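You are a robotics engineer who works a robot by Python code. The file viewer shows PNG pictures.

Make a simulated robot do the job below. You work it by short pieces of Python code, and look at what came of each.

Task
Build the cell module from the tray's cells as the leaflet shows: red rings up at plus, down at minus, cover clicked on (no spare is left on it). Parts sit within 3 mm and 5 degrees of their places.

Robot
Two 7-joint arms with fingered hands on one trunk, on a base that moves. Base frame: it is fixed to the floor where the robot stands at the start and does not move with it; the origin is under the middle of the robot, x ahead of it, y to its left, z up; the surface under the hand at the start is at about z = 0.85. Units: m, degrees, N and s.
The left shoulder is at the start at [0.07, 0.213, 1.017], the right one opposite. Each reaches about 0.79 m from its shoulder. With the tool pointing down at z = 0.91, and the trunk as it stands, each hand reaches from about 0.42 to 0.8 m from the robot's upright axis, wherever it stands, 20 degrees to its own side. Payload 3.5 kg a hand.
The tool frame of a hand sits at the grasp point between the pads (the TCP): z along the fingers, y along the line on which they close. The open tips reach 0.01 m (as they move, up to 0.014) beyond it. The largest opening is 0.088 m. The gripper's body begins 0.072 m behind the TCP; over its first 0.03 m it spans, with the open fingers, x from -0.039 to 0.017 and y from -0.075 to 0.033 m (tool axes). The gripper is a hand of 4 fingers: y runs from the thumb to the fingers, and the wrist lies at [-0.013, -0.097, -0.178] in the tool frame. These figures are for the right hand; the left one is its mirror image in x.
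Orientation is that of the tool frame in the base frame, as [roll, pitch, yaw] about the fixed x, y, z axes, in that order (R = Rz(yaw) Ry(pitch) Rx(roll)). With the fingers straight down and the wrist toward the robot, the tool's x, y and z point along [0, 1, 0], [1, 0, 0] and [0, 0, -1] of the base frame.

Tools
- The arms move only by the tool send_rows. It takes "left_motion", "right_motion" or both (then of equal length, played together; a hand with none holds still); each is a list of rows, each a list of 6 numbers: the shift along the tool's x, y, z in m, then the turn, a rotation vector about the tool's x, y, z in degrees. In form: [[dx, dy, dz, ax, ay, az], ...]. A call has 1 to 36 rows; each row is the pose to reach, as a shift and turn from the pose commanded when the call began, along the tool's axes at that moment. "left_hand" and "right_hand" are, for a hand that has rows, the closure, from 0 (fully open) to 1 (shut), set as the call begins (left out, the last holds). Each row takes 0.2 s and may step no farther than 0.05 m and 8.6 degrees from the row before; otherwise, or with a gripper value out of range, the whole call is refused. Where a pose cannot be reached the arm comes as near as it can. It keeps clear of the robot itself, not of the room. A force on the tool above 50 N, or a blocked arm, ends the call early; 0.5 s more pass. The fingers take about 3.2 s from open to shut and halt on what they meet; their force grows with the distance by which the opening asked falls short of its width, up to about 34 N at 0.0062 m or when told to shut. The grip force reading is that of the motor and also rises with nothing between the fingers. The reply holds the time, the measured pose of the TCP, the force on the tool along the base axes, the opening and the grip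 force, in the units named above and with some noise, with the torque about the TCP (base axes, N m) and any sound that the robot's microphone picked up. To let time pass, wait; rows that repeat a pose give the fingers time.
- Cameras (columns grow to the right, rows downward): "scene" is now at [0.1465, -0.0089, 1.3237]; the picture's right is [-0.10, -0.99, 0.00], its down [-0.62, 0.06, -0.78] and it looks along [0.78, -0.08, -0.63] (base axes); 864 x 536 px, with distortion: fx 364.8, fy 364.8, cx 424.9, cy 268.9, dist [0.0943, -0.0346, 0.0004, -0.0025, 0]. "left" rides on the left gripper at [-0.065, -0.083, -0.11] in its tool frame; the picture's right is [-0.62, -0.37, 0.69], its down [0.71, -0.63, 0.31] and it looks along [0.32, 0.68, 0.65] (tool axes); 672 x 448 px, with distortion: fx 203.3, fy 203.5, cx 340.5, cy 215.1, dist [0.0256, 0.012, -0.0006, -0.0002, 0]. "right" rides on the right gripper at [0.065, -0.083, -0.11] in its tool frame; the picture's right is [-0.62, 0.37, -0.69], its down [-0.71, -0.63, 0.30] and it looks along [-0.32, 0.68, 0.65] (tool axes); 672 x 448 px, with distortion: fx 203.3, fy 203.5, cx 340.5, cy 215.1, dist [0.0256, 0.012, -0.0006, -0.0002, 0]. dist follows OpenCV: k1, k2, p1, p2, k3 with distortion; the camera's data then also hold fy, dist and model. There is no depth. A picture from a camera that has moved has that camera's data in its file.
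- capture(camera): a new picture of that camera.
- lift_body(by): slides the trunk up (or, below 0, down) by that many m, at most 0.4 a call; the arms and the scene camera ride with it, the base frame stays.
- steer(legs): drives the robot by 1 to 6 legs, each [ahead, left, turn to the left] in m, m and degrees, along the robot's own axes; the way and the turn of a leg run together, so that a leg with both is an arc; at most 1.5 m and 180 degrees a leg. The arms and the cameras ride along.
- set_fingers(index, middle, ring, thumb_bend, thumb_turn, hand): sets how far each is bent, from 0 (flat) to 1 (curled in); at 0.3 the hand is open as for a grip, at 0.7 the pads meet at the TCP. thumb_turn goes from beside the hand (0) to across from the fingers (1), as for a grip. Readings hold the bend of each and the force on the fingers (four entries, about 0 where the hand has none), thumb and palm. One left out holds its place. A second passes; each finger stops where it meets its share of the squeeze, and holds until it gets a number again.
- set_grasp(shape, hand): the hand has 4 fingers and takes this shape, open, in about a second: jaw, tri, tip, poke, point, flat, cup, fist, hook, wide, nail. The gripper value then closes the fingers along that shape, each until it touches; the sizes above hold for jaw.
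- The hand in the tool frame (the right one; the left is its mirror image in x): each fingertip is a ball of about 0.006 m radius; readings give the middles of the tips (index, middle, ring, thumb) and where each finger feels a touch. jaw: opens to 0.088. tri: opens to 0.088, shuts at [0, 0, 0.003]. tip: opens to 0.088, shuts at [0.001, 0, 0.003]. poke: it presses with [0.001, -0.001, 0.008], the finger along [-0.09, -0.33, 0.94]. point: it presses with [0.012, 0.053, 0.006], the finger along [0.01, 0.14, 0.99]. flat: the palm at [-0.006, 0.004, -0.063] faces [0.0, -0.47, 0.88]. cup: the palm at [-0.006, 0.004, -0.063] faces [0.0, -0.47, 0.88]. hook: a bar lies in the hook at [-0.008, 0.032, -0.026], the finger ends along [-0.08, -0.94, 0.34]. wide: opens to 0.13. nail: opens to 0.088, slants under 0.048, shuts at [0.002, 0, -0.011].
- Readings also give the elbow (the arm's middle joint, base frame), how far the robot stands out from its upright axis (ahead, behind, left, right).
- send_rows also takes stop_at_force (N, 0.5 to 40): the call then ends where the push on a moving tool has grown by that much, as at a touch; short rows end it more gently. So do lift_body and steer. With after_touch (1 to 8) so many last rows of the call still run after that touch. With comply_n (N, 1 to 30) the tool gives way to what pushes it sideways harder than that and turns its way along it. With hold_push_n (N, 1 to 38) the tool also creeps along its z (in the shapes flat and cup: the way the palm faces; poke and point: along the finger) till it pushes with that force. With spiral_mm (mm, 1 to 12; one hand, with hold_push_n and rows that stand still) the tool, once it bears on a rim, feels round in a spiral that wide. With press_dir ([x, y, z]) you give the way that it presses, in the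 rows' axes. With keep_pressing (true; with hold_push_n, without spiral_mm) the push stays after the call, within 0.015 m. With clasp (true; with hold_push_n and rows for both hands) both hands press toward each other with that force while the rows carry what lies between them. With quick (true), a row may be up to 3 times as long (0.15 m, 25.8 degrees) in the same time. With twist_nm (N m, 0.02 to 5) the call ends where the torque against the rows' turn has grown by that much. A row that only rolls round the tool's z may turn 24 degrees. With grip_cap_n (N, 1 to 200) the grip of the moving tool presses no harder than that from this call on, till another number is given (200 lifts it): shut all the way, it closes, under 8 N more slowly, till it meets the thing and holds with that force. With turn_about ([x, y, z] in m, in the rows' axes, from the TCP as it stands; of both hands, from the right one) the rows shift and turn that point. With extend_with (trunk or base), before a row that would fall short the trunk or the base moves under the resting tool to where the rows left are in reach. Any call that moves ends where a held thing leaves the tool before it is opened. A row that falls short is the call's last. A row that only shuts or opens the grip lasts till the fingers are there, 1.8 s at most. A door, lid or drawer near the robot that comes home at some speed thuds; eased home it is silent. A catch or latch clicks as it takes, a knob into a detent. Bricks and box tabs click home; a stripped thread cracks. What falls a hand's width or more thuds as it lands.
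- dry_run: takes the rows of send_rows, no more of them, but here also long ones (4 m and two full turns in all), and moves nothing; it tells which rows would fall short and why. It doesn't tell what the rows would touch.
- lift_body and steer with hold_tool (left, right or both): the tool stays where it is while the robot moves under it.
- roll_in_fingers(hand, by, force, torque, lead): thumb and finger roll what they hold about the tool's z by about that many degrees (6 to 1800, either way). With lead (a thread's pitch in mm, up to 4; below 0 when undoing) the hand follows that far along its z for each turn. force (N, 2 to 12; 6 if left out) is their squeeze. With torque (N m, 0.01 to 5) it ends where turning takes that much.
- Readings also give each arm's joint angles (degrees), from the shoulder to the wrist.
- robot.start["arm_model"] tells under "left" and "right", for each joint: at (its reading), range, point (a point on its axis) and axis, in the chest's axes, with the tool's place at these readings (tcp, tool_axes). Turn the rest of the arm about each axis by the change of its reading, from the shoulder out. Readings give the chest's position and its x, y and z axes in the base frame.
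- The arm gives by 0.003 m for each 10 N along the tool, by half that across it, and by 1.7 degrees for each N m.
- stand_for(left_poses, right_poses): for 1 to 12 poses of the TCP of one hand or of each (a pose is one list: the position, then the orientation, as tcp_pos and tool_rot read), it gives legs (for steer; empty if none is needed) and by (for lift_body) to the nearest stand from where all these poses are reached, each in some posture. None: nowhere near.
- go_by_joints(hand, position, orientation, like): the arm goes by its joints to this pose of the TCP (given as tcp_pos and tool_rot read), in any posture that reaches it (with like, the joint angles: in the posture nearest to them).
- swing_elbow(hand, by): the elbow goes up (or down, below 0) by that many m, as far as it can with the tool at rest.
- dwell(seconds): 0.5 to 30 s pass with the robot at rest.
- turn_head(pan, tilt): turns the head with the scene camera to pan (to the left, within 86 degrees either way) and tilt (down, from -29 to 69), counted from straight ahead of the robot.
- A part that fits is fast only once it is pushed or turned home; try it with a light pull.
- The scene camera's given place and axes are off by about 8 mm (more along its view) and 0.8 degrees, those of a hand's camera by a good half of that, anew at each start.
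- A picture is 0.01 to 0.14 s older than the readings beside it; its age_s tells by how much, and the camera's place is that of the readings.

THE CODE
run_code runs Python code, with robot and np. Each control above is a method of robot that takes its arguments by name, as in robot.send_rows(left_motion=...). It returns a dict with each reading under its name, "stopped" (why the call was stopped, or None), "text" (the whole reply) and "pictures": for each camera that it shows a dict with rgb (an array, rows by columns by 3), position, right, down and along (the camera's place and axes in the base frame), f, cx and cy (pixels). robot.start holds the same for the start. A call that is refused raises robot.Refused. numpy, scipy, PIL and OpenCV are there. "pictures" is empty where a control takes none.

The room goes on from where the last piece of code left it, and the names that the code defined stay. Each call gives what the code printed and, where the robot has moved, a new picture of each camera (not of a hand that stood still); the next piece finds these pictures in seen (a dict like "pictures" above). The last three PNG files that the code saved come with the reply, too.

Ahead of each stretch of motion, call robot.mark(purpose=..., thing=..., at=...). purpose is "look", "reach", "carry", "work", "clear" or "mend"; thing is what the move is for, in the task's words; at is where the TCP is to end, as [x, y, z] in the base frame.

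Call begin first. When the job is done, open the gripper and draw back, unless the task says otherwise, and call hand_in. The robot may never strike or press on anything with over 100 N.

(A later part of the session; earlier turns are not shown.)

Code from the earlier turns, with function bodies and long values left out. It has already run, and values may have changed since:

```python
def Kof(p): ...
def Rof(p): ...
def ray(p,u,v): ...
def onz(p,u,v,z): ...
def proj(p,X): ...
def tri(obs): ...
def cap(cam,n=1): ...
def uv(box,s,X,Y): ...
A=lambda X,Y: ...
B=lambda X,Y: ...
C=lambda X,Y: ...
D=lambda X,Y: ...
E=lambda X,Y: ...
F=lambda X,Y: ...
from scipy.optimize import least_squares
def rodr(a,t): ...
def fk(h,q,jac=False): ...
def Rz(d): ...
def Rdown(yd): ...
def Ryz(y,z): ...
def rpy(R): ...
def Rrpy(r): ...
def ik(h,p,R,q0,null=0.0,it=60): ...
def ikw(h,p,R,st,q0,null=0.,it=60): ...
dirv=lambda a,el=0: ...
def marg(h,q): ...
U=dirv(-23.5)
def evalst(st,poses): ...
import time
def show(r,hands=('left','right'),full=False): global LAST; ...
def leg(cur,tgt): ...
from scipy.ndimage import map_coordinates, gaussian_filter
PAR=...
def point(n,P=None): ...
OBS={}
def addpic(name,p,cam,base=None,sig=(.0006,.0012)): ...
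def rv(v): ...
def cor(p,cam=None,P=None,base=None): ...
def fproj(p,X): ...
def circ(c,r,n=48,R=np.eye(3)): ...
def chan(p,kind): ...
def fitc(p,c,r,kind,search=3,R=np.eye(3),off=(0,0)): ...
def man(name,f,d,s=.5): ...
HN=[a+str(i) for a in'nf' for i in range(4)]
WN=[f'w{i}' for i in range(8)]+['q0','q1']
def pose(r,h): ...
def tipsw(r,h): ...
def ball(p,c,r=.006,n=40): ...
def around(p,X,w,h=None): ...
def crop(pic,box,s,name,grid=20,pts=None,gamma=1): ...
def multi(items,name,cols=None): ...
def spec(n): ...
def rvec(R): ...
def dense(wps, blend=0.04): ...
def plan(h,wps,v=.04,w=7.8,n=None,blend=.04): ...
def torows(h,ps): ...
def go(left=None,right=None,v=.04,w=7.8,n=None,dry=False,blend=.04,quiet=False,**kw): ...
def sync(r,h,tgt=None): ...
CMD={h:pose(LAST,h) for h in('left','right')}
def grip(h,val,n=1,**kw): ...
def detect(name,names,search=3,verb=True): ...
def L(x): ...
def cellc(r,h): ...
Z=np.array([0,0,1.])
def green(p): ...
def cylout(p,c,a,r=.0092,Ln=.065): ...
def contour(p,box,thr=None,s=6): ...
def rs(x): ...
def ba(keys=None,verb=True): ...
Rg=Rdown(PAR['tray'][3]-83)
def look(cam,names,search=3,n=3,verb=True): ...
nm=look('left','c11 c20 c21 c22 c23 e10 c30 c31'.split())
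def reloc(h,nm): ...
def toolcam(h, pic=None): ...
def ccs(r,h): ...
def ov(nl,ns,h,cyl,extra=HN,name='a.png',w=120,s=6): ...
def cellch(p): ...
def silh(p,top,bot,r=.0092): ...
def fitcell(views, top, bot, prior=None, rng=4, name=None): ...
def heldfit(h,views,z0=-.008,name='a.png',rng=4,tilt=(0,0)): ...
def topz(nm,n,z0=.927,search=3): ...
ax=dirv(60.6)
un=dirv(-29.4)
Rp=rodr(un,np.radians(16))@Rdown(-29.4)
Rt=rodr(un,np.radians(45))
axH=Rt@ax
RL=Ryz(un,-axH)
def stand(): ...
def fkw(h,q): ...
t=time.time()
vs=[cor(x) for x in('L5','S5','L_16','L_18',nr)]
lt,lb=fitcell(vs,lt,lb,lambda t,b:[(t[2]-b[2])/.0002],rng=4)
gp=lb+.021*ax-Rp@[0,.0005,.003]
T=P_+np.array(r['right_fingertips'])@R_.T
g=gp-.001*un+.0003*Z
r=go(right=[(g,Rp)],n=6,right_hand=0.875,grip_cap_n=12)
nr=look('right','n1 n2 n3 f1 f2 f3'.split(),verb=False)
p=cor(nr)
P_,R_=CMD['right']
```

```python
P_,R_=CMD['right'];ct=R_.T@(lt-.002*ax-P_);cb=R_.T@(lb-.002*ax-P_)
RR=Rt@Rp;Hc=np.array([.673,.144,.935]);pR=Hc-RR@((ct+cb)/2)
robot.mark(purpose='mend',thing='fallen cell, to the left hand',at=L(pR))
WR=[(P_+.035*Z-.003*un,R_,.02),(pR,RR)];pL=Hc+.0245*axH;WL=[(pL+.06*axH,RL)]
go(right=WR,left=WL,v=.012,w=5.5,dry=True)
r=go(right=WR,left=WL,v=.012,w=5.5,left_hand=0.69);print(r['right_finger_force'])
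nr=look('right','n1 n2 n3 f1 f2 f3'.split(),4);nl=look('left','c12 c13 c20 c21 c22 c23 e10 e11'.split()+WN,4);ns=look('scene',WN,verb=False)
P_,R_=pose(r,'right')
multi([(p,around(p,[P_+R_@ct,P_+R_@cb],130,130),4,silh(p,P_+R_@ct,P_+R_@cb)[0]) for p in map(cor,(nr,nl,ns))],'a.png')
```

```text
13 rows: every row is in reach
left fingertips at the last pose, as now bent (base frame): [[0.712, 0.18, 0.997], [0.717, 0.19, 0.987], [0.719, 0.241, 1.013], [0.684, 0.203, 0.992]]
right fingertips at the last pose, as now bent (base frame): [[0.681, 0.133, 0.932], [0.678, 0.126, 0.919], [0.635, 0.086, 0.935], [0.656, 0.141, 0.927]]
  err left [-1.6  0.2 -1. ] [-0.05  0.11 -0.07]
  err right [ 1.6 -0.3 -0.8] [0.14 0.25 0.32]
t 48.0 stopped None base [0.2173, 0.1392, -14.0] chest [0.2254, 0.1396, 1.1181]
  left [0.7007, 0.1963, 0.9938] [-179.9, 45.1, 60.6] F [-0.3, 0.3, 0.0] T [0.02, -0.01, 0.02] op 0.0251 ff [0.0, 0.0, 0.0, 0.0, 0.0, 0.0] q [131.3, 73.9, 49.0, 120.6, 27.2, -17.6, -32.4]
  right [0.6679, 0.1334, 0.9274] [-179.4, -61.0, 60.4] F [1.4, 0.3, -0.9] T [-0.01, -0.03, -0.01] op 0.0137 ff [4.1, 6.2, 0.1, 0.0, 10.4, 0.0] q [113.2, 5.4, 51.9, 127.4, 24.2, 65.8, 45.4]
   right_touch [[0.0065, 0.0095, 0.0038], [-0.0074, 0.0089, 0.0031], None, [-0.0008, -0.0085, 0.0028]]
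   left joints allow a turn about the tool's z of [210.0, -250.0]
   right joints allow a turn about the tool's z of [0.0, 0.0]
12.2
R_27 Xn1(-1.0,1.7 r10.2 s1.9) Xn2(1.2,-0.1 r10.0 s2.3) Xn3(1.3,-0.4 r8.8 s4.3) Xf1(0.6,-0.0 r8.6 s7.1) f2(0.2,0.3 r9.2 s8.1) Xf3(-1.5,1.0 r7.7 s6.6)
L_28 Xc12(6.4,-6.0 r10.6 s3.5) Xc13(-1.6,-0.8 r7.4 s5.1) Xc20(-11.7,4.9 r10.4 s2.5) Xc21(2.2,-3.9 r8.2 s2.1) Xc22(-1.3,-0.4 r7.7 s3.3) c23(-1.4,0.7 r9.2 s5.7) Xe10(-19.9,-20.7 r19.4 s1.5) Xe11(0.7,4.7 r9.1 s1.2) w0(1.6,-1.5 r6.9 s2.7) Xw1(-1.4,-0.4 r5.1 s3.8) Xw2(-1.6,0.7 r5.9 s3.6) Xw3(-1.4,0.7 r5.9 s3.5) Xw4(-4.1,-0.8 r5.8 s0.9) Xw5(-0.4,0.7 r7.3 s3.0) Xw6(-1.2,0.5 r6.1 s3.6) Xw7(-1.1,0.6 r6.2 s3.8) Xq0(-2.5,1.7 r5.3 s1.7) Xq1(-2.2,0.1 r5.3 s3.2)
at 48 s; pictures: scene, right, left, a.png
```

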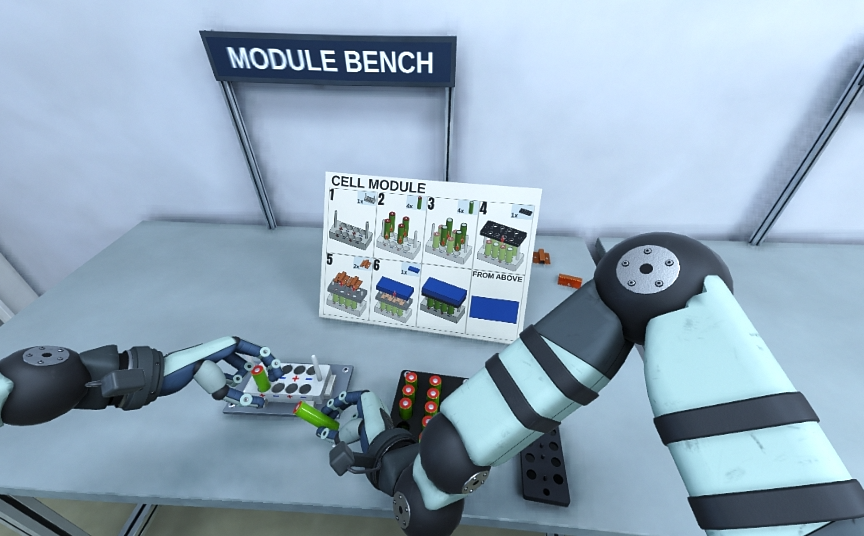

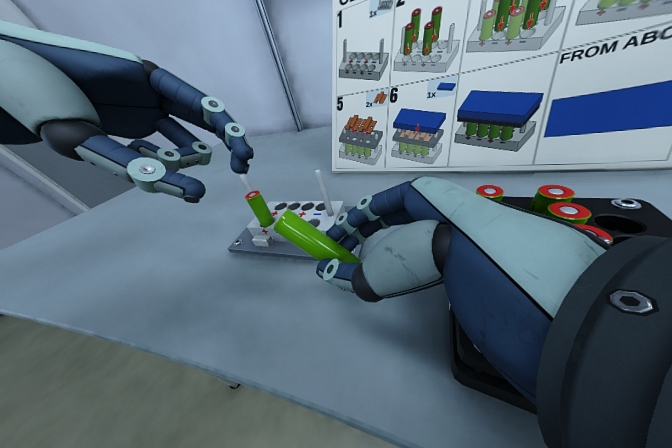

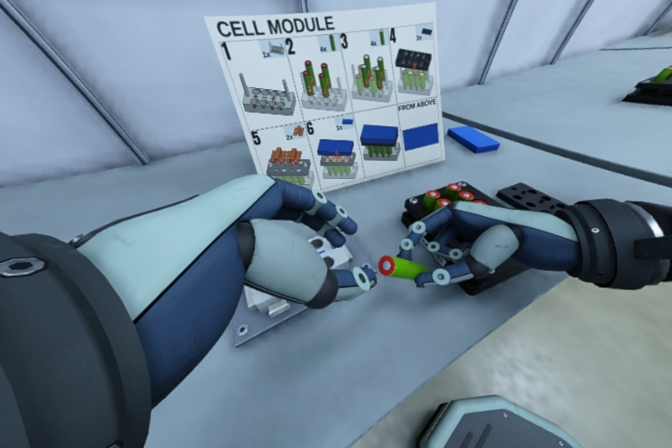

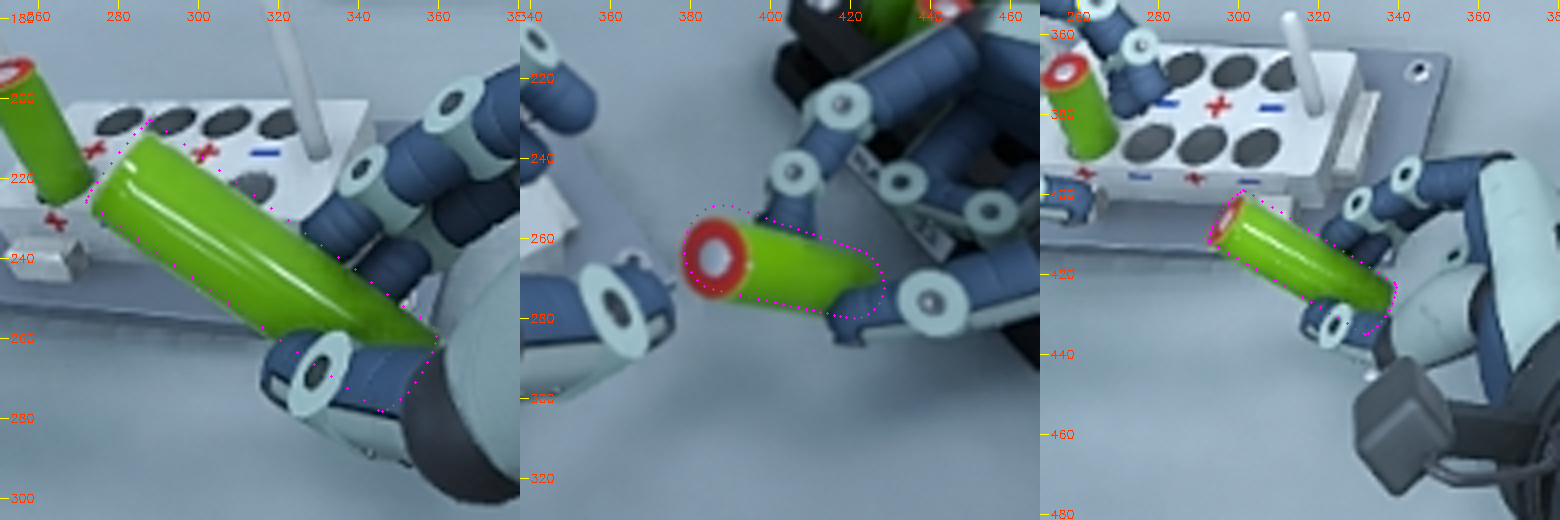

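```python
OBS[nr]={};OBS[nl]={}
def views3(n=2):return [cor(cap(c,n),c) for c in('right','left','scene')]
vs=[cor(nr),cor(nl),cor(ns)]
t,b=fitcell(vs,P_+R_@ct,P_+R_@cb,rng=5);a=(t-b)/np.linalg.norm(t-b);print(t,b,a,axH)
sync(r,'left')
RL2=Ryz(un,-a);g=t-RL2@[0,.001,-.0085]
r=go(left=[(g+.03*a,RL2,.015),(g,RL2)],v=.007,stop_at_force=2.5)
vs=views3();t,b=fitcell(vs,t,b,rng=3,name='a.png');P_,R_=pose(r,'left');print(R_.T@(t-P_),R_.T@(b-P_));print(r['right_finger forces'])
```

```text
cellfit edges [44, 50, 50] bias -0.45 sd [0.2 0.1 0.2 0.3 0.2 0.3]
[0.686  0.1653 0.9547] [0.6638 0.1236 0.9103] [0.3423 0.6422 0.6858] [0.3471 0.616  0.7071]
  err left [-0.  -0.1 -1. ] [0.03 0.28 0.33]
t 51.0 stopped None base [0.2173, 0.1392, -14.0] chest [0.2255, 0.1394, 1.1181]
  left [0.6822, 0.1602, 0.9479] [179.4, 46.8, 61.2] F [-0.4, 0.3, 0.4] T [0.0, 0.04, 0.02] op 0.0251 ff [0.0, 0.0, 0.0, 0.0, 0.0, 0.0] q [122.0, 69.7, 46.4, 125.0, 16.0, -6.5, -32.7]
   right_touch [[0.0063, 0.0089, 0.0038], [-0.008, 0.0086, 0.0019], None, [-0.0001, -0.0088, 0.0019]]
   left joints allow a turn about the tool's z of [190.0, -240.0]
  cellfit edges [43, 46, 50] bias -0.59 sd [0.2 0.1 0.2 0.3 0.2 0.3]
[ 0.0009  0.003  -0.0089] [-0.0021 -0.0008  0.0557]
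[4.3, 5.7, 0.0, 0.0, 10.2, 0.0]
at 51 s; pictures: scene, left, a.png
```

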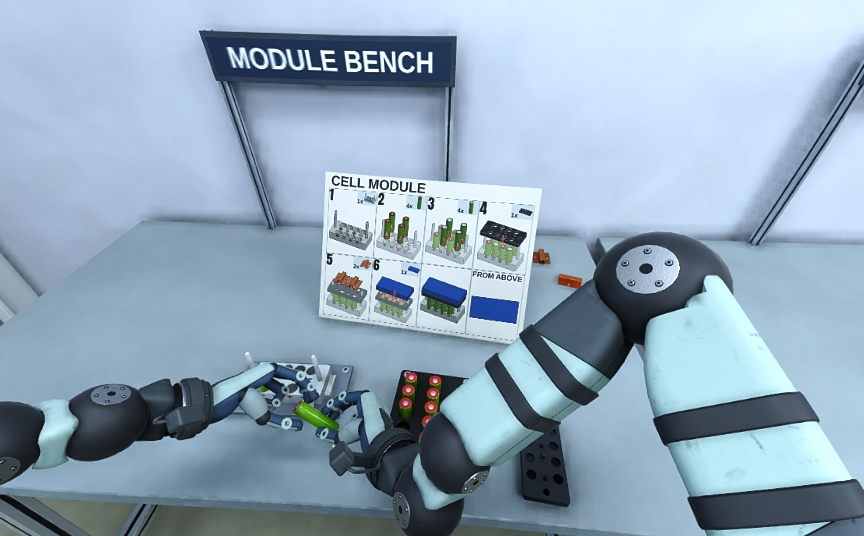

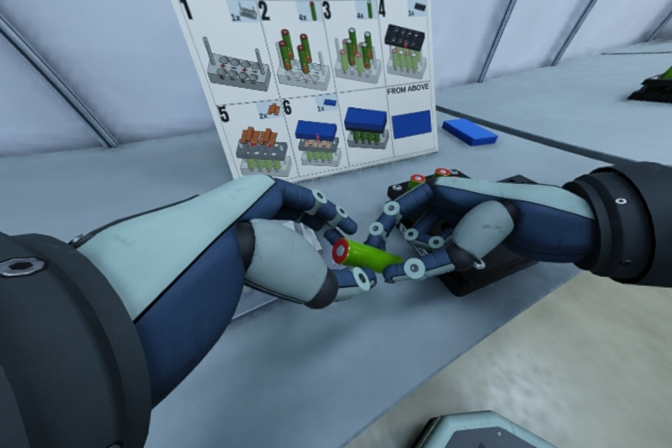

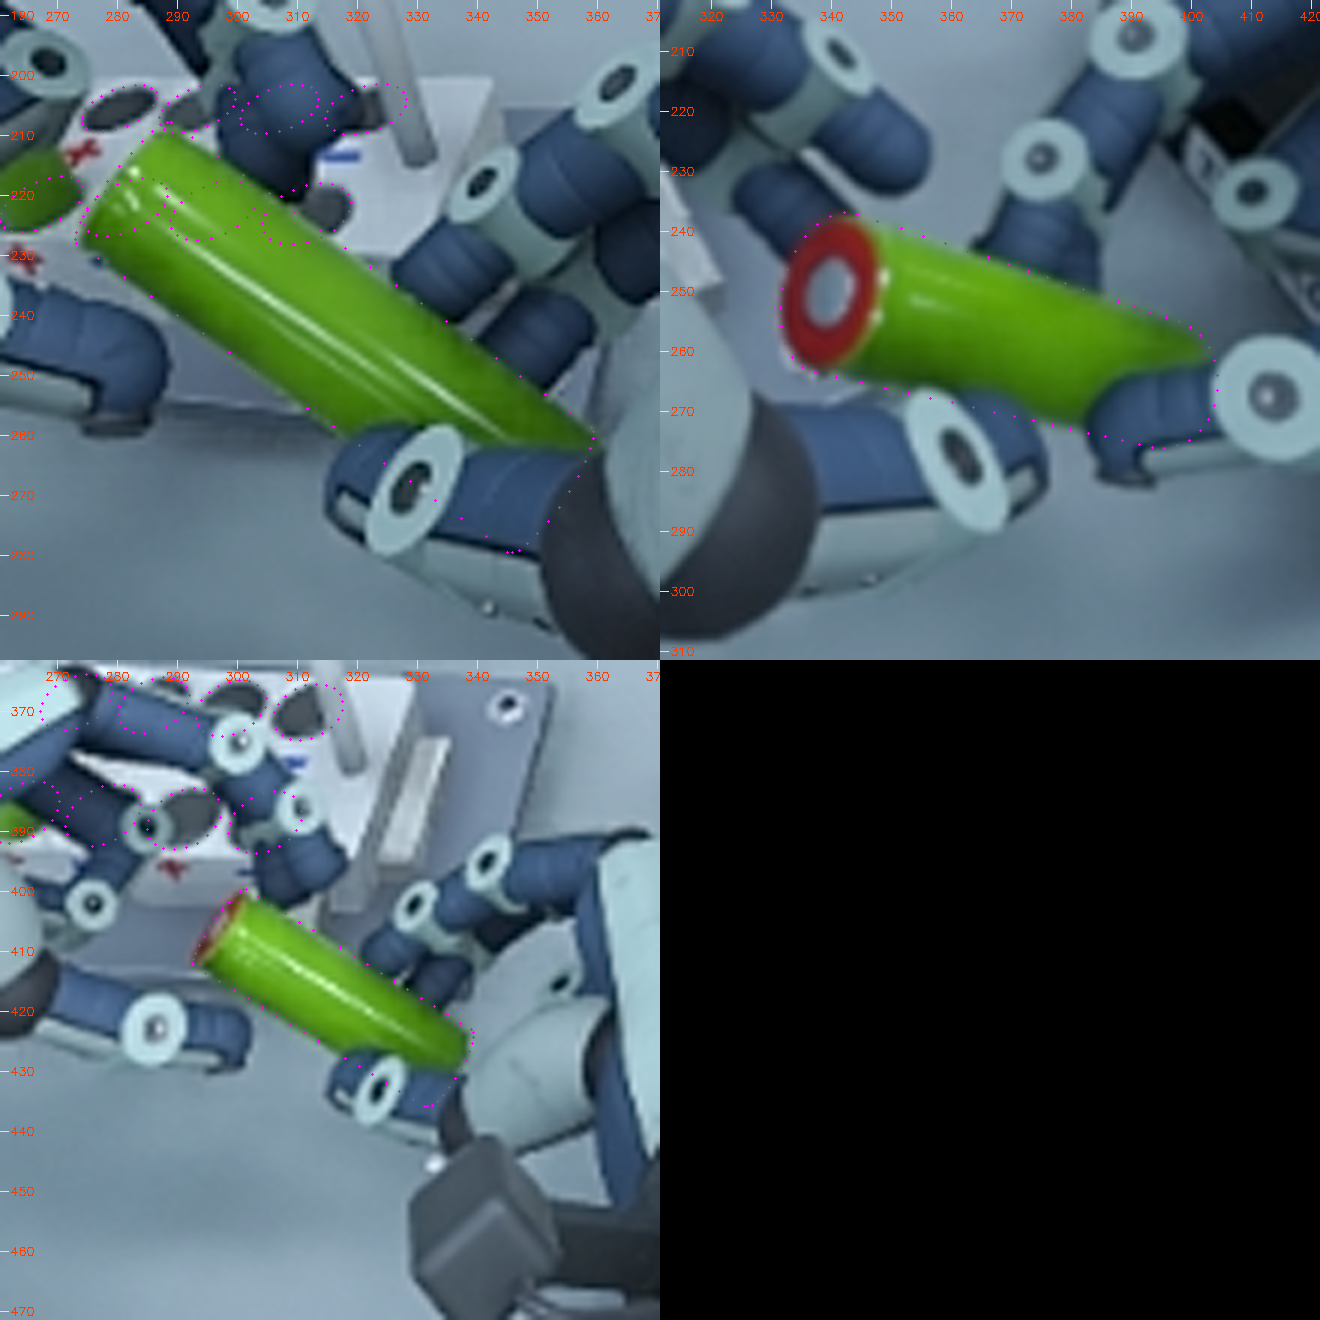

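```python
def fitcell(views,top,bot,prior=None,rng=4,name=None,sig=None,pock=False):
    nv=len(views);sig=np.array(sig if sig is not None else [.0002]+[.001]*(nv-1));x=np.r_[top,bot,-.6,np.zeros(3*nv)];chs=[cellch(p) for p in views]
    def sl(x,k):o=x[7+3*k:10+3*k];return silh(views[k],x[:3]+o,x[3:6]+o)
    for rg in(rng,3,2):
        E=[]
        for kk,ch in enumerate(chs):
            q,n=sl(x,kk);ts=np.arange(-rg-2,rg+2.01,.25);e=[]
            for i in range(len(q)):
                pts=q[i]+ts[:,None]*n[i];v=map_coordinates(ch,[pts[:,1],pts[:,0]],order=1,mode='nearest');g=v[:-8]-v[8:];k=np.argmax(g[4:-4])+8
                hi,lo=v[k-8],v[k+8]
                if hi-lo>35 and lo<18 and hi>30:
                    m=(hi+lo)/2;seg=v[k-8:k+9];j=np.argmax(seg<m);t=ts[k-8+j-1]+.25*(seg[j-1]-m)/(seg[j-1]-seg[j]);e.append((i,q[i]+t*n[i]))
            E.append((np.array([i for i,u in e],int),np.array([u for i,u in e]).reshape(-1,2)))
        def rs(x):
            o=[[(np.linalg.norm(x[:3]-x[3:6])-.0648)/.0002,(x[6]+.6)/.2],(x[:6]-np.r_[top,bot])/.01,x[7:]/np.repeat(sig,3)]
            for k,(i,u) in enumerate(E):
                q,n=sl(x,k);d=(((u-q[i])*n[i]).sum(1)-x[6])/.5;o.append(np.sign(d)*np.sqrt(np.log1p(d*d))*.7)
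            if prior:o.append(prior(x[:3],x[3:6]))
            return np.concatenate(o)
        s=least_squares(rs,x,x_scale=[.001]*6+[1]+[.001]*3*nv);x=s.x
    sd=np.sqrt(np.diag(np.linalg.pinv(s.jac.T@s.jac)));print('  cellfit edges',[len(e[0]) for e in E],'bias',round(x[6],2),'sd',(sd[:6]*1000).round(1),'off',(x[7:]*1000).round(1))
    if name:multi([(p,around(p,[x[:3],x[3:6]],100,100),5,np.vstack([sl(x,k)[0]]+[fproj(p,circ(point(n),.0096,20)) for n in (HN if pock else [])])) for k,p in enumerate(views)],name,3)
    return x[:3],x[3:6]
t,b=fitcell(vs,t,b,rng=3,sig=[.0012,.0002,.0012]);print(R_.T@(t-P_),R_.T@(b-P_));a=(t-b)/np.linalg.norm(t-b);print(a)
```

```text
cellfit edges [43, 46, 50] bias -0.59 sd [0.6 0.5 1.  0.6 0.6 0.8] off [-1.1 -0.3  0.5  0.  -0.  -0.  -0.   0.3 -0.1]
[ 0.0009  0.0031 -0.0089] [-0.002  -0.0006  0.0557]
[0.4054 0.642  0.6507]
at 51 s; pictures: none, as the robot has not moved
```

```python
old=[cor(nr),cor(nl),cor(ns)]
for nme,V_ in{'old':old,'RS':[vs[0],vs[2]],'LS':[vs[1],vs[2]],'LR':[vs[1],vs[0]],'LL':[vs[1],old[1]],'all':[vs[1],vs[0],vs[2],old[1]]}.items():
    t2,b2=fitcell(V_,t,b,rng=3);print(nme,(R_.T@(t2-P_)*1000).round(1),(R_.T@(b2-P_)*1000).round(1))
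```

```text
cellfit edges [44, 50, 50] bias -0.5 sd [0.7 0.3 0.6 0.8 0.3 0.6] off [-0.  -0.   0.   0.3  0.4 -0.4  0.4  0.4  0.3]
old [-1.3  0.8 -9.1] [-1.4  0.4 55.7]
  cellfit edges [44, 49] bias -0.54 sd [1.4 0.5 1.3 1.3 0.4 1.2] off [-0.  -0.  -0.   0.5  0.5  0.3]
RS [ 1.7  3.3 -8.5] [-4.5 -2.5 55.7]
  cellfit edges [46, 50] bias -0.64 sd [0.8 0.7 1.3 0.7 0.7 1.1] off [ 0.  -0.   0.  -0.1  0.5 -0. ]
LS [ 1.2  3.5 -8.6] [-1.8 -0.3 56. ]
  cellfit edges [46, 43] bias -0.56 sd [0.6 0.6 1.  0.6 0.6 0.9] off [ 0.  -0.  -0.  -0.7  0.   0.3]
LR [ 1.   3.2 -8.8] [-1.8 -0.3 55.9]
  cellfit edges [48, 50] bias -0.68 sd [1.  1.1 1.9 0.9 1.1 1.7] off [ 0.   0.   0.  -0.9 -0.1 -0.2]
LL [ -0.4   1.5 -10.3] [-1.   0.9 54.5]
  cellfit edges [46, 43, 50, 48] bias -0.62 sd [0.5 0.5 0.8 0.6 0.5 0.7] off [ 0.1  0.   0.  -0.7 -0.3  0.1 -0.1  0.1 -0.1 -1.1 -0.3 -0.4]
all [ 0.5  2.6 -9.2] [-1.9 -0.5 55.5]
at 51 s; pictures: none, as the robot has not moved
```

```python
r=grip('left',0.88,grip_cap_n=11)
ff=r['left_finger forces']
if min(ff[0],ff[1])>1 and ff[4]>3:
    r=grip('right',0.70);print(r['left_finger forces'],r['left_opening'])
vs=views3();t,b=fitcell(vs,t,b,rng=3,sig=[.0012,.0002,.0012],name='a.png');P_,R_=pose(r,'left');print(R_.T@(t-P_),R_.T@(b-P_))
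```

```text
err left [-0.2 -0.  -0.4] [-0.07  0.19  0.06]
t 52.3 stopped None base [0.2173, 0.1392, -14.0] chest [0.2255, 0.1395, 1.1181]
  left [0.682, 0.1602, 0.948] [179.4, 46.9, 61.1] F [-1.1, -1.1, 0.4] T [0.03, 0.0, 0.03] op 0.0136 ff [3.9, 4.7, 0.1, 0.0, 9.0, 0.0] q [122.0, 69.8, 46.4, 125.0, 16.0, -6.5, -32.7]
   left_mean force [-0.59, -0.38, -0.04]
   left_touch [[-0.0051, 0.0079, 0.0032], [0.0048, 0.0109, 0.0026], None, [-0.0004, -0.0069, 0.0025]]
   right_mean force [0.56, -0.16, -0.49]
   right_touch [[0.0065, 0.0087, 0.0043], [-0.0088, 0.0085, 0.0031], None, [-0.0001, -0.0096, 0.0027]]
   left joints allow a turn about the tool's z of [190.0, -240.0]
  tips [[-0.0073, 0.0107, 0.0024], [0.0069, 0.0133, 0.0029], [0.0207, -0.004, -0.0512], [-0.0009, -0.0112, 0.0019]]
  err right [ 0.8 -0.2 -0.5] [0.07 0.13 0.16]
t 53.8 stopped None base [0.2173, 0.1392, -14.0] chest [0.2255, 0.1395, 1.1181]
  right [0.6679, 0.1334, 0.9273] [-179.4, -61.0, 60.4] F [-0.3, -0.2, 0.5] T [-0.03, -0.01, 0.02] op 0.0252 ff [0.1, 0.0, 0.0, 0.1, 0.0, 0.0] q [113.3, 5.4, 51.9, 127.4, 24.2, 65.7, 45.4]
   left_mean force [-0.23, -0.03, 0.18]
   left_touch [[-0.005, 0.0073, 0.0031], [0.0055, 0.0101, 0.003], None, [-0.0001, -0.0067, 0.0016]]
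   right_mean force [-0.01, 0.36, 0.03]
   right joints allow a turn about the tool's z of [0.0, 0.0]
  tips [[0.0065, 0.0186, 0.0026], [-0.0078, 0.0182, 0.0026], [-0.0209, -0.0057, -0.0476], [0.0001, -0.0192, 0.0031]]
[3.9, 5.1, 0.0, 0.1, 8.8, 0.1] 0.0133
  cellfit edges [41, 46, 60] bias -0.62 sd [0.6 0.5 0.9 0.4 0.5 0.8] off [-1.4 -0.6  0.2  0.   0.  -0.  -0.1  0.  -0.1]
[ 0.0003  0.0042 -0.0099] [-0.0012 -0.0011  0.0548]
at 54 s; pictures: scene, right, left, a.png
```

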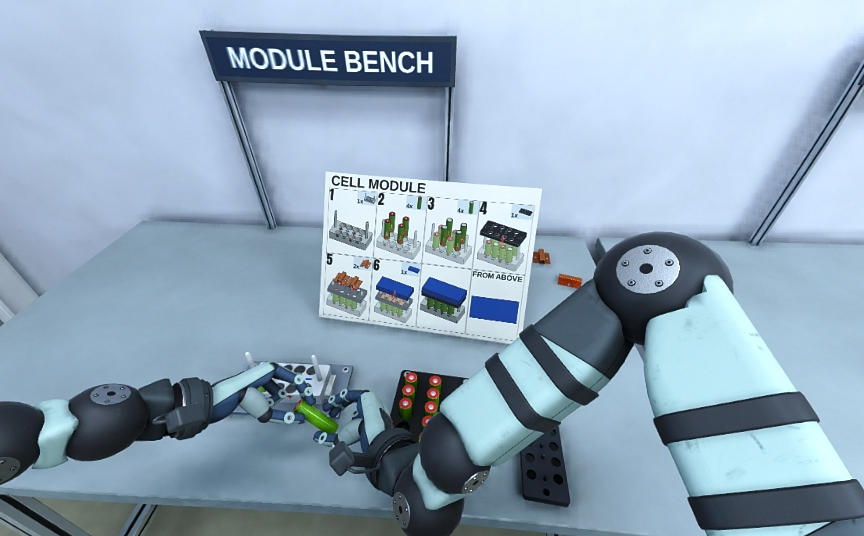

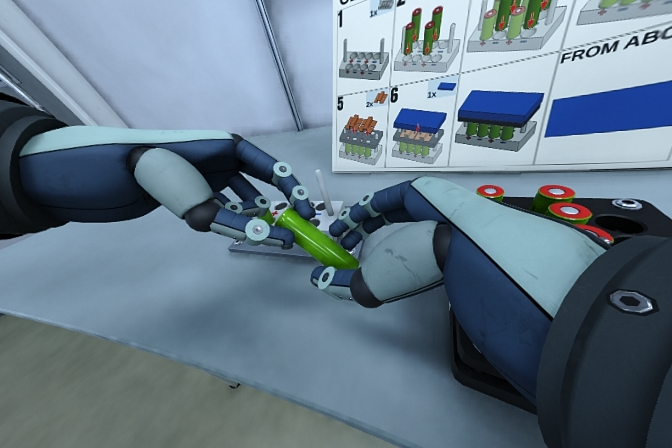

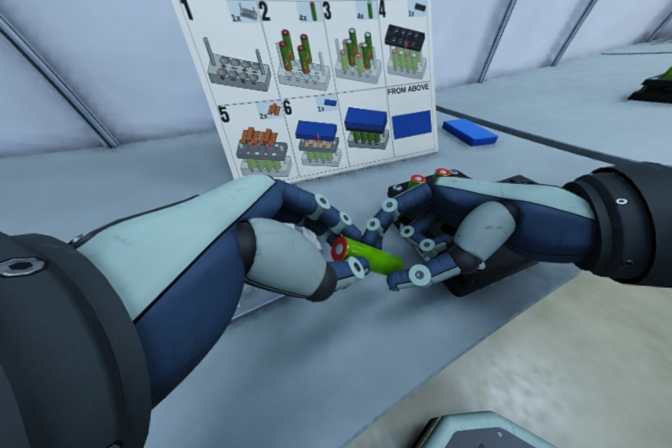

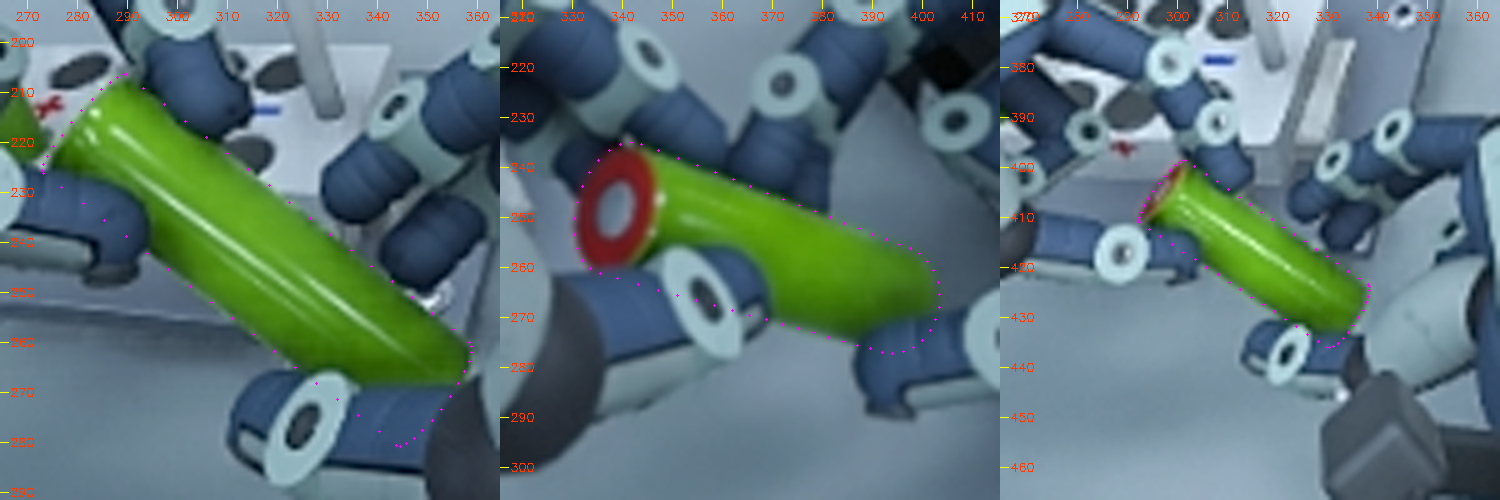

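```python
def upright(tt,bb,yaw,k=1):
    a=(bb-tt)/np.linalg.norm(bb-tt);return Rdown(yaw)@rv(k*np.cross(a,Z))
tt=R_.T@(t-P_);bb=R_.T@(b-P_);tg=point('n2');Ri=upright(tt,bb,-23.3,.75)
robot.mark(purpose='carry',thing='cell, red ring up, to a plus pocket',at=L(tg+.036*Z))
pl,Rl=CMD['left'];pr,Rr=CMD['right'];RT=Rdown(56);PARK=point('c20')+.085*Z-.13*dirv(61.7)-.02*U
hov=tg+.008*Z-Ri@bb
WL=[(pl+.03*a,Rl,.015),(hov+.025*Z-.01*U,Ri,.02),(hov,Ri)]
WR=[(pr-Rr@[0,0,.035]+.012*Z,Rr,.02),(pr-.08*ax+.085*Z,Rr@rv(.3*rvec(Rr.T@RT)),.04),(PARK,RT)]
go(left=WL,right=WR,v=.03,w=7,dry=True)
```

```text
18 rows: every row is in reach
left fingertips at the last pose, as now bent (base frame): [[0.782, 0.174, 0.943], [0.789, 0.186, 0.944], [0.775, 0.206, 1.001], [0.764, 0.189, 0.943]]
right fingertips at the last pose, as now bent (base frame): [[0.526, -0.079, 1.006], [0.538, -0.088, 1.006], [0.535, -0.115, 1.057], [0.511, -0.114, 1.006]]
at 54 s; pictures: scene
```

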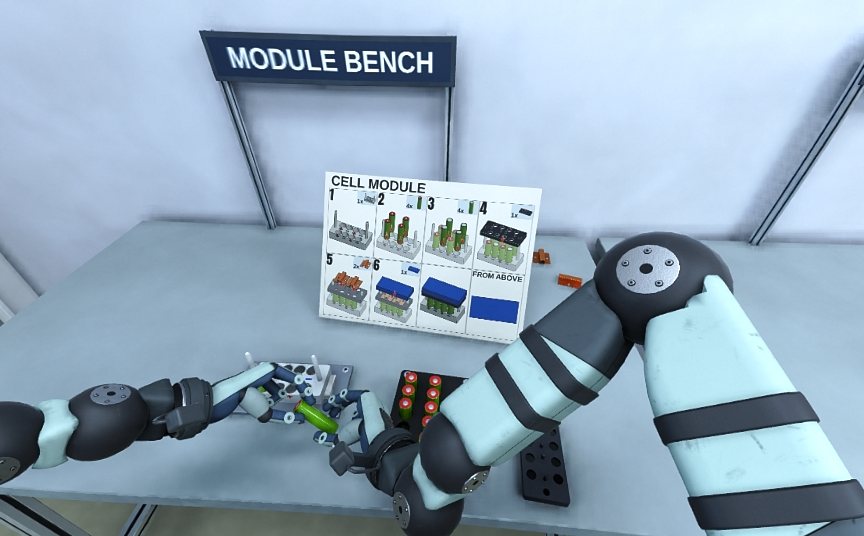

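```python
r=go(left=WL,right=WR,v=.03,w=7)
def atpocket(tn,free,tt,bb,scene=True):
    global nl,ns
    nl=look('left',free);reloc('left',nl);P_,R_=CMD['left'];vs=[cor(nl)]
    if scene:
        ns=look('scene',[n for n in free if n!='f3']+['c30','c31','c32','c33','c34'],verb=False);ba(['j'+ns],False);vs.append(cor(ns))
    def pr(t,b):return (R_.T@(t-P_)-tt)/[.0008,.0008,.0015]
    t,b=fitcell(vs,P_+R_@tt,P_+R_@bb,pr,3,'a.png',[.0002,.0004][:len(vs)],True)
    print('  foot-pocket',((b-point(tn))*1000).round(1),'top-foot',((t-b)*1000).round(1));t=R_.T@(t-P_);b=R_.T@(b-P_);print('  tool',(t*1000).round(1),(b*1000).round(1));return t,b
tt,bb=atpocket('n2','n3 f2 f3'.split(),tt,bb)
```

```text
err left [ 0.3 -2.1  1.8] [ 0.21 -0.27 -0.13]
  err right [-0.8  0.4 -1. ] [-0.06 -0.08 -0.1 ]
t 58.7 stopped None base [0.2173, 0.1392, -14.0] chest [0.2251, 0.1374, 1.1179]
  left [0.7742, 0.1827, 0.9461] [176.3, -1.3, 66.6] F [-0.6, 0.3, 0.3] T [-0.01, 0.02, -0.02] op 0.0126 ff [3.6, 4.9, 0.1, 0.0, 8.7, 0.1] q [132.0, 39.7, 47.0, 117.8, 45.8, 15.5, -27.9]
  right [0.5211, -0.0981, 1.0076] [-180.0, 0.1, 145.9] F [0.0, 0.1, -0.1] T [-0.02, 0.0, 0.02] op 0.0256 ff [0.0, 0.1, 0.1, 0.1, 0.0, 0.0] q [160.2, 61.0, 38.4, 137.9, 37.0, -25.3, -74.8]
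   left_touch [[-0.0051, 0.0077, 0.0036], [0.0061, 0.0093, 0.0024], None, [-0.0002, -0.0085, 0.0032]]
   left joints allow a turn about the tool's z of [210.0, -130.0]
   right joints allow a turn about the tool's z of [10.0, -130.0]
L_30 n3(-1.1,0.9 r9.5 s5.8) f2(-0.9,0.6 r9.3 s5.6) f3(-1.0,0.9 r9.3 s5.7)
  reloc [-0.4 -1.1 -0.3] vs reading [-0.4 -1.1 -0.3]
  cellfit edges [51, 29] bias -0.78 sd [0.7 0.3 0.6 0.6 0.3 0.7] off [ 0.1  0.2  0.  -0.3 -0.1 -0.2]
  foot-pocket [-0.3 -0.3  9.2] top-foot [ 1.3  0.2 64.8]
  tool [ 3.3  2.7 -9.6] [ 1.1 -2.6 55. ]
at 59 s; pictures: scene, right, left, a.png
```

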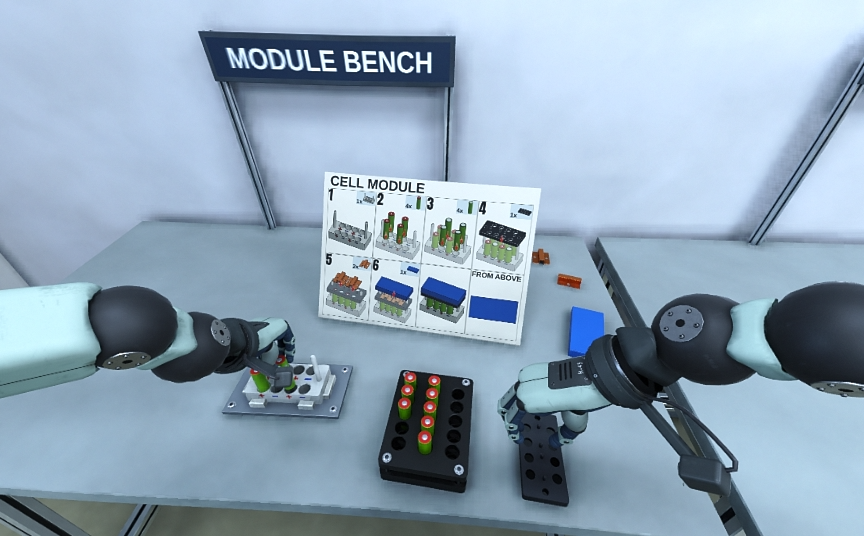

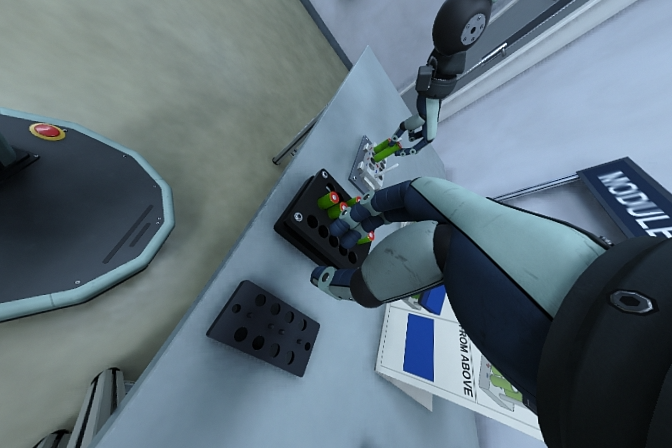

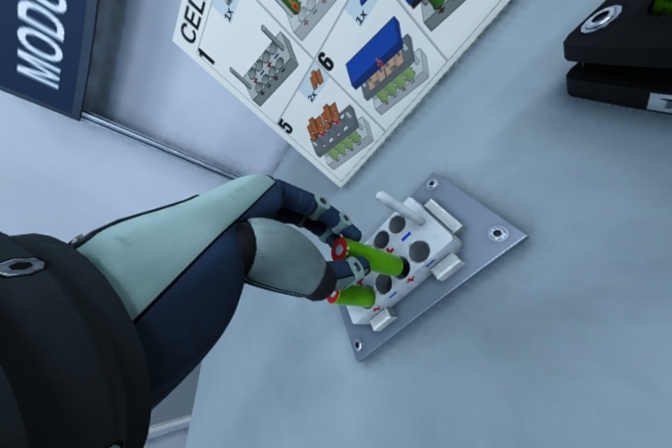

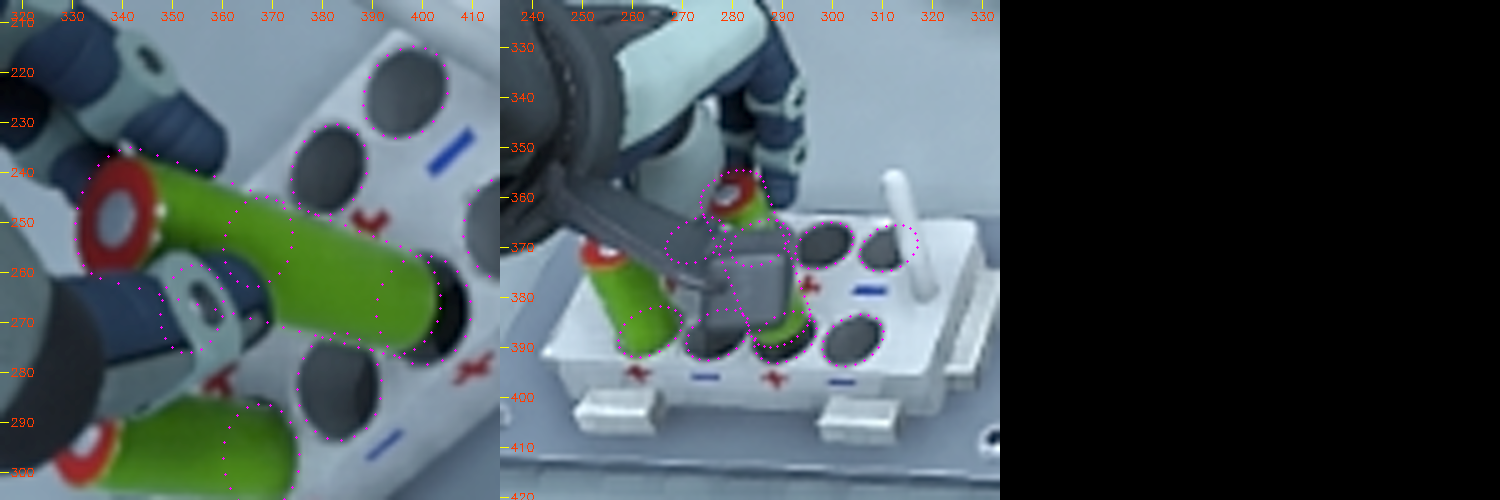

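```python
def insert(tn,bb,depth=.022,R=None,f=3):
    P_,R_=CMD['left'];R=R_ if R is None else R;g=point(tn)-R@bb
    r=go(left=[(g+.004*Z,R,.002),(g-depth*Z,R)],v=.005,w=4,stop_at_force=f);p,Rm=pose(r,'left');d=point(tn)[2]-(p+Rm@bb)[2];print('  depth',round(d,4));return r,d
r,d=insert('n2',bb)
if d>.012:
    r=grip('left',0.75);nl=look('left','n3 f3'.split());reloc('left',nl);print(topz(nl,'n2'),topz(nl,'n0'))
    crop(cor(nl),(310,190,440,320),6,'a.png',10)
```

```text
err left [0.6 2.5 3.7] [ 0.03 -0.02  0.02]
t 61.0 stopped stopped in row 8 (left hand): the force on the tool changed by as much as was asked; the commanded pose now lies on the row's line, as far along as the tool got base [0.2173, 0.1391, -14.0] chest [0.2249, 0.1371, 1.1179]
  left [0.7748, 0.1844, 0.9183] [176.3, -1.3, 66.6] F [-0.1, -0.2, 1.0] T [-0.02, 0.03, 0.0] op 0.0126 ff [3.8, 5.1, 0.1, 0.1, 9.0, 0.1] q [128.3, 39.4, 45.2, 117.7, 42.7, 19.5, -29.1]
   left_touch [[-0.0045, 0.0077, 0.0035], [0.006, 0.0096, 0.0016], None, [-0.0004, -0.0082, 0.003]]
   left joints allow a turn about the tool's z of [210.0, -130.0]
   stopped in row 8 (left hand) the force on the tool changed by as much as was asked; the commanded pose now lies on the row's line, as far along as the tool got
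  depth 0.0183
  err left [ 0.1  0.1 -0.2] [0. 0. 0.]
t 62.5 stopped None base [0.2173, 0.1392, -14.0] chest [0.225, 0.1372, 1.1179]
  left [0.7749, 0.1845, 0.9181] [176.3, -1.3, 66.6] F [-0.2, -0.4, -0.1] T [-0.05, -0.01, 0.0] op 0.022 ff [0.0, 0.1, 0.0, 0.0, 0.0, 0.0] q [128.2, 39.4, 45.2, 117.8, 42.7, 19.6, -29.1]
   left_mean force [-0.14, -0.29, 0.37]
   right_mean force [-0.09, -0.17, 0.08]
   left joints allow a turn about the tool's z of [210.0, -130.0]
  tips [[-0.0078, 0.0162, 0.0039], [0.0068, 0.0166, 0.003], [0.0208, -0.0062, -0.0485], [-0.0003, -0.0172, 0.0028]]
L_32 n3(-0.4,-0.9 r9.4 s5.8) f3(-0.5,-0.8 r9.3 s5.6)
  reloc [-0.4  0.5 -0.5] vs reading [-0.4  0.5 -0.4]
(np.float64(0.9278), array([-0.,  0.]), np.float64(0.0038), np.float64(4.1)) (np.float64(0.9199), array([-1.5,  2.7]), np.float64(0.0032), np.float64(1.3))
at 63 s; pictures: scene, left, a.png
```

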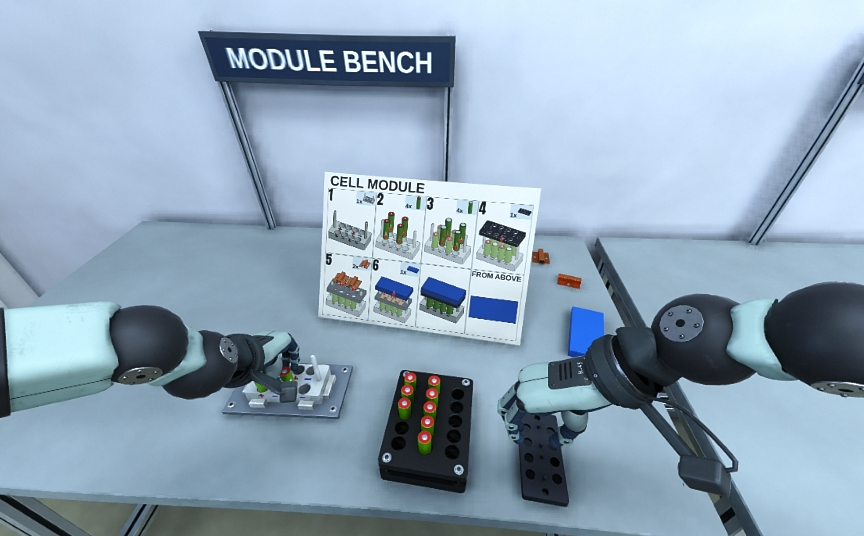

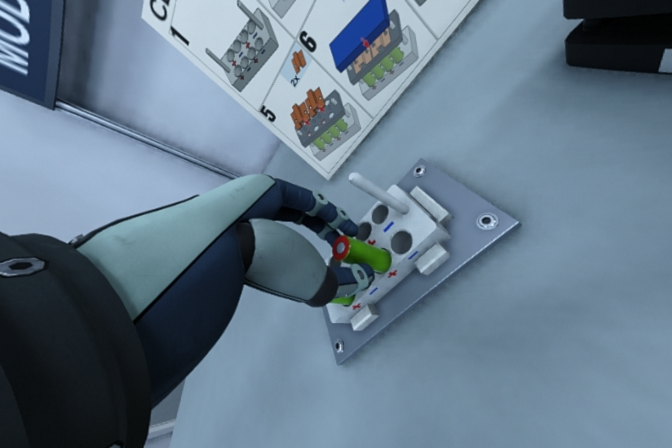

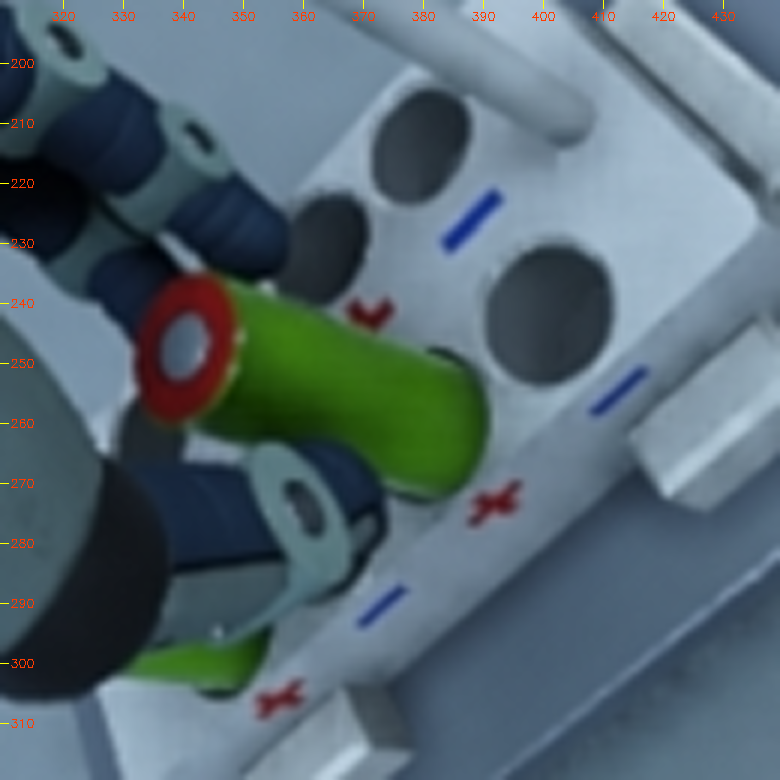

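```python
def trayfeat(present,empty):return present+['e'+n[1:] for n in empty]+['c30','c31','c32','c33','c34']
PRES='c12 c13 c14 c20 c21 c22 c23 c24'.split();EMP=['c10','c11']
def clean(nm,tol=.9):
    for _ in range(4):
        if not OBS[nm]:return
        ba(['j'+nm],False);p=cor(nm);e={n:np.linalg.norm(fproj(p,point(n))[0]-v[0]) for n,v in OBS[nm].items()};w=max(e,key=e.get)
        if e[w]<tol:break
        OBS[nm].pop(w)
    print('  kept',list(OBS[nm]))
def left_to_tray(cn):
    global Rg
    c=point(cn);Rg=Rdown(PAR['tray'][3]-83);robot.mark(purpose='reach',thing='cell in the tray',at=L(c-.007*Z))
    p0,R0c=CMD['left']
    return go(left=[(p0+.05*Z,R0c,.018),(c+.048*Z,Rg,.02),(c-Rg@[0,.0015,0]+.016*Z,Rg)],v=.035)
def pick(h,cn,Rg,dz=-.0075,cap_=11):
    global nm
    c=point(cn);nm=look(h,trayfeat(PRES,EMP),verb=False);clean(nm)
    if len(OBS[nm])>=2:reloc(h,nm)
    g=c-Rg@[0,.0015,0]
    r=go(**{h:[(g+.011*Z,Rg,.003),(g+dz*Z,Rg)]},v=.006,stop_at_force=3)
    if r['stopped']:return None
    r=grip(h,0.88,grip_cap_n=cap_);print(ccs(r,h));ff=r[h+'_finger forces']
    if min(ff[0],ff[1])>1 and ff[4]>3:PRES.remove(cn);EMP.append(cn);return r
r=left_to_tray('c12');r=pick('left','c12',Rg)
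b=cap('left',2);p=toolcam('left',b);crop(p,(310,200,420,300),6,'a.png',10,silh(p,np.array([0,.0015,-.0075]),np.array([0,.0015,.0575]))[0],gamma=.7)
p=cor('L_18');crop(p,(380,190,460,260),10,'b.png',10,np.vstack([fproj(p,circ(point(n)-d*Z,.0096,40)) for n in('n3','n2') for d in(0,.0185)]))
```

```text
err left [-0.9 -1.3 -0.2] [-0.09  0.04 -0.09]
t 66.0 stopped None base [0.2173, 0.1392, -14.0] chest [0.2252, 0.1363, 1.1177]
  left [0.6593, 0.0205, 0.9394] [179.9, 0.0, -21.4] F [0.0, -0.1, -0.7] T [0.0, -0.02, 0.03] op 0.022 ff [0.0, 0.0, 0.0, 0.1, 0.0, 0.1] q [121.5, 21.2, 53.4, 99.3, 19.9, -32.9, -91.5]
   left joints allow a turn about the tool's z of [100.0, -140.0]
  kept ['c20', 'c21', 'e10', 'e11', 'c30', 'c32']
  reloc [-1.4 -1.  -0.5] vs reading [-0.9 -0.4 -0.4]
  err left [3.8 1.2 0.4] [-0.    0.    0.01]
t 67.7 stopped None base [0.2173, 0.1392, -14.0] chest [0.2251, 0.1362, 1.1178]
  left [0.664, 0.023, 0.9165] [180.0, 0.0, -21.3] F [0.1, -0.6, -0.7] T [0.0, -0.01, 0.0] op 0.022 ff [0.0, 0.1, 0.0, 0.1, 0.1, 0.0] q [119.0, 20.7, 51.8, 98.8, 18.6, -31.1, -93.1]
   left joints allow a turn about the tool's z of [100.0, -140.0]
  err left [ 0.  -0.1 -0.1] [0. 0. 0.]
t 68.8 stopped None base [0.2173, 0.1392, -14.0] chest [0.2252, 0.1361, 1.1178]
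  left [0.664, 0.0229, 0.9164] [180.0, 0.0, -21.3] F [-0.5, 0.2, 0.5] T [0.0, 0.0, 0.02] op 0.0167 ff [3.0, 1.3, 0.1, 0.0, 3.7, 0.0] q [119.0, 20.7, 51.8, 98.8, 18.6, -31.1, -93.1]
   left_mean force [-0.1, -0.08, 0.01]
   left_touch [[-0.0059, 0.0101, 0.0028], [0.0042, 0.0093, 0.0028], None, [0.0008, -0.0067, 0.002]]
   right_mean force [-0.04, -0.16, 0.21]
   left joints allow a turn about the tool's z of [100.0, -140.0]
  tips [[-0.007, 0.0143, 0.0034], [0.0073, 0.0128, 0.0031], [0.0209, -0.0061, -0.0504], [0.0, -0.0113, 0.0022]]
[-0.0014  0.0022  0.0025]
at 69 s; pictures: scene, left, a.png, b.png
```

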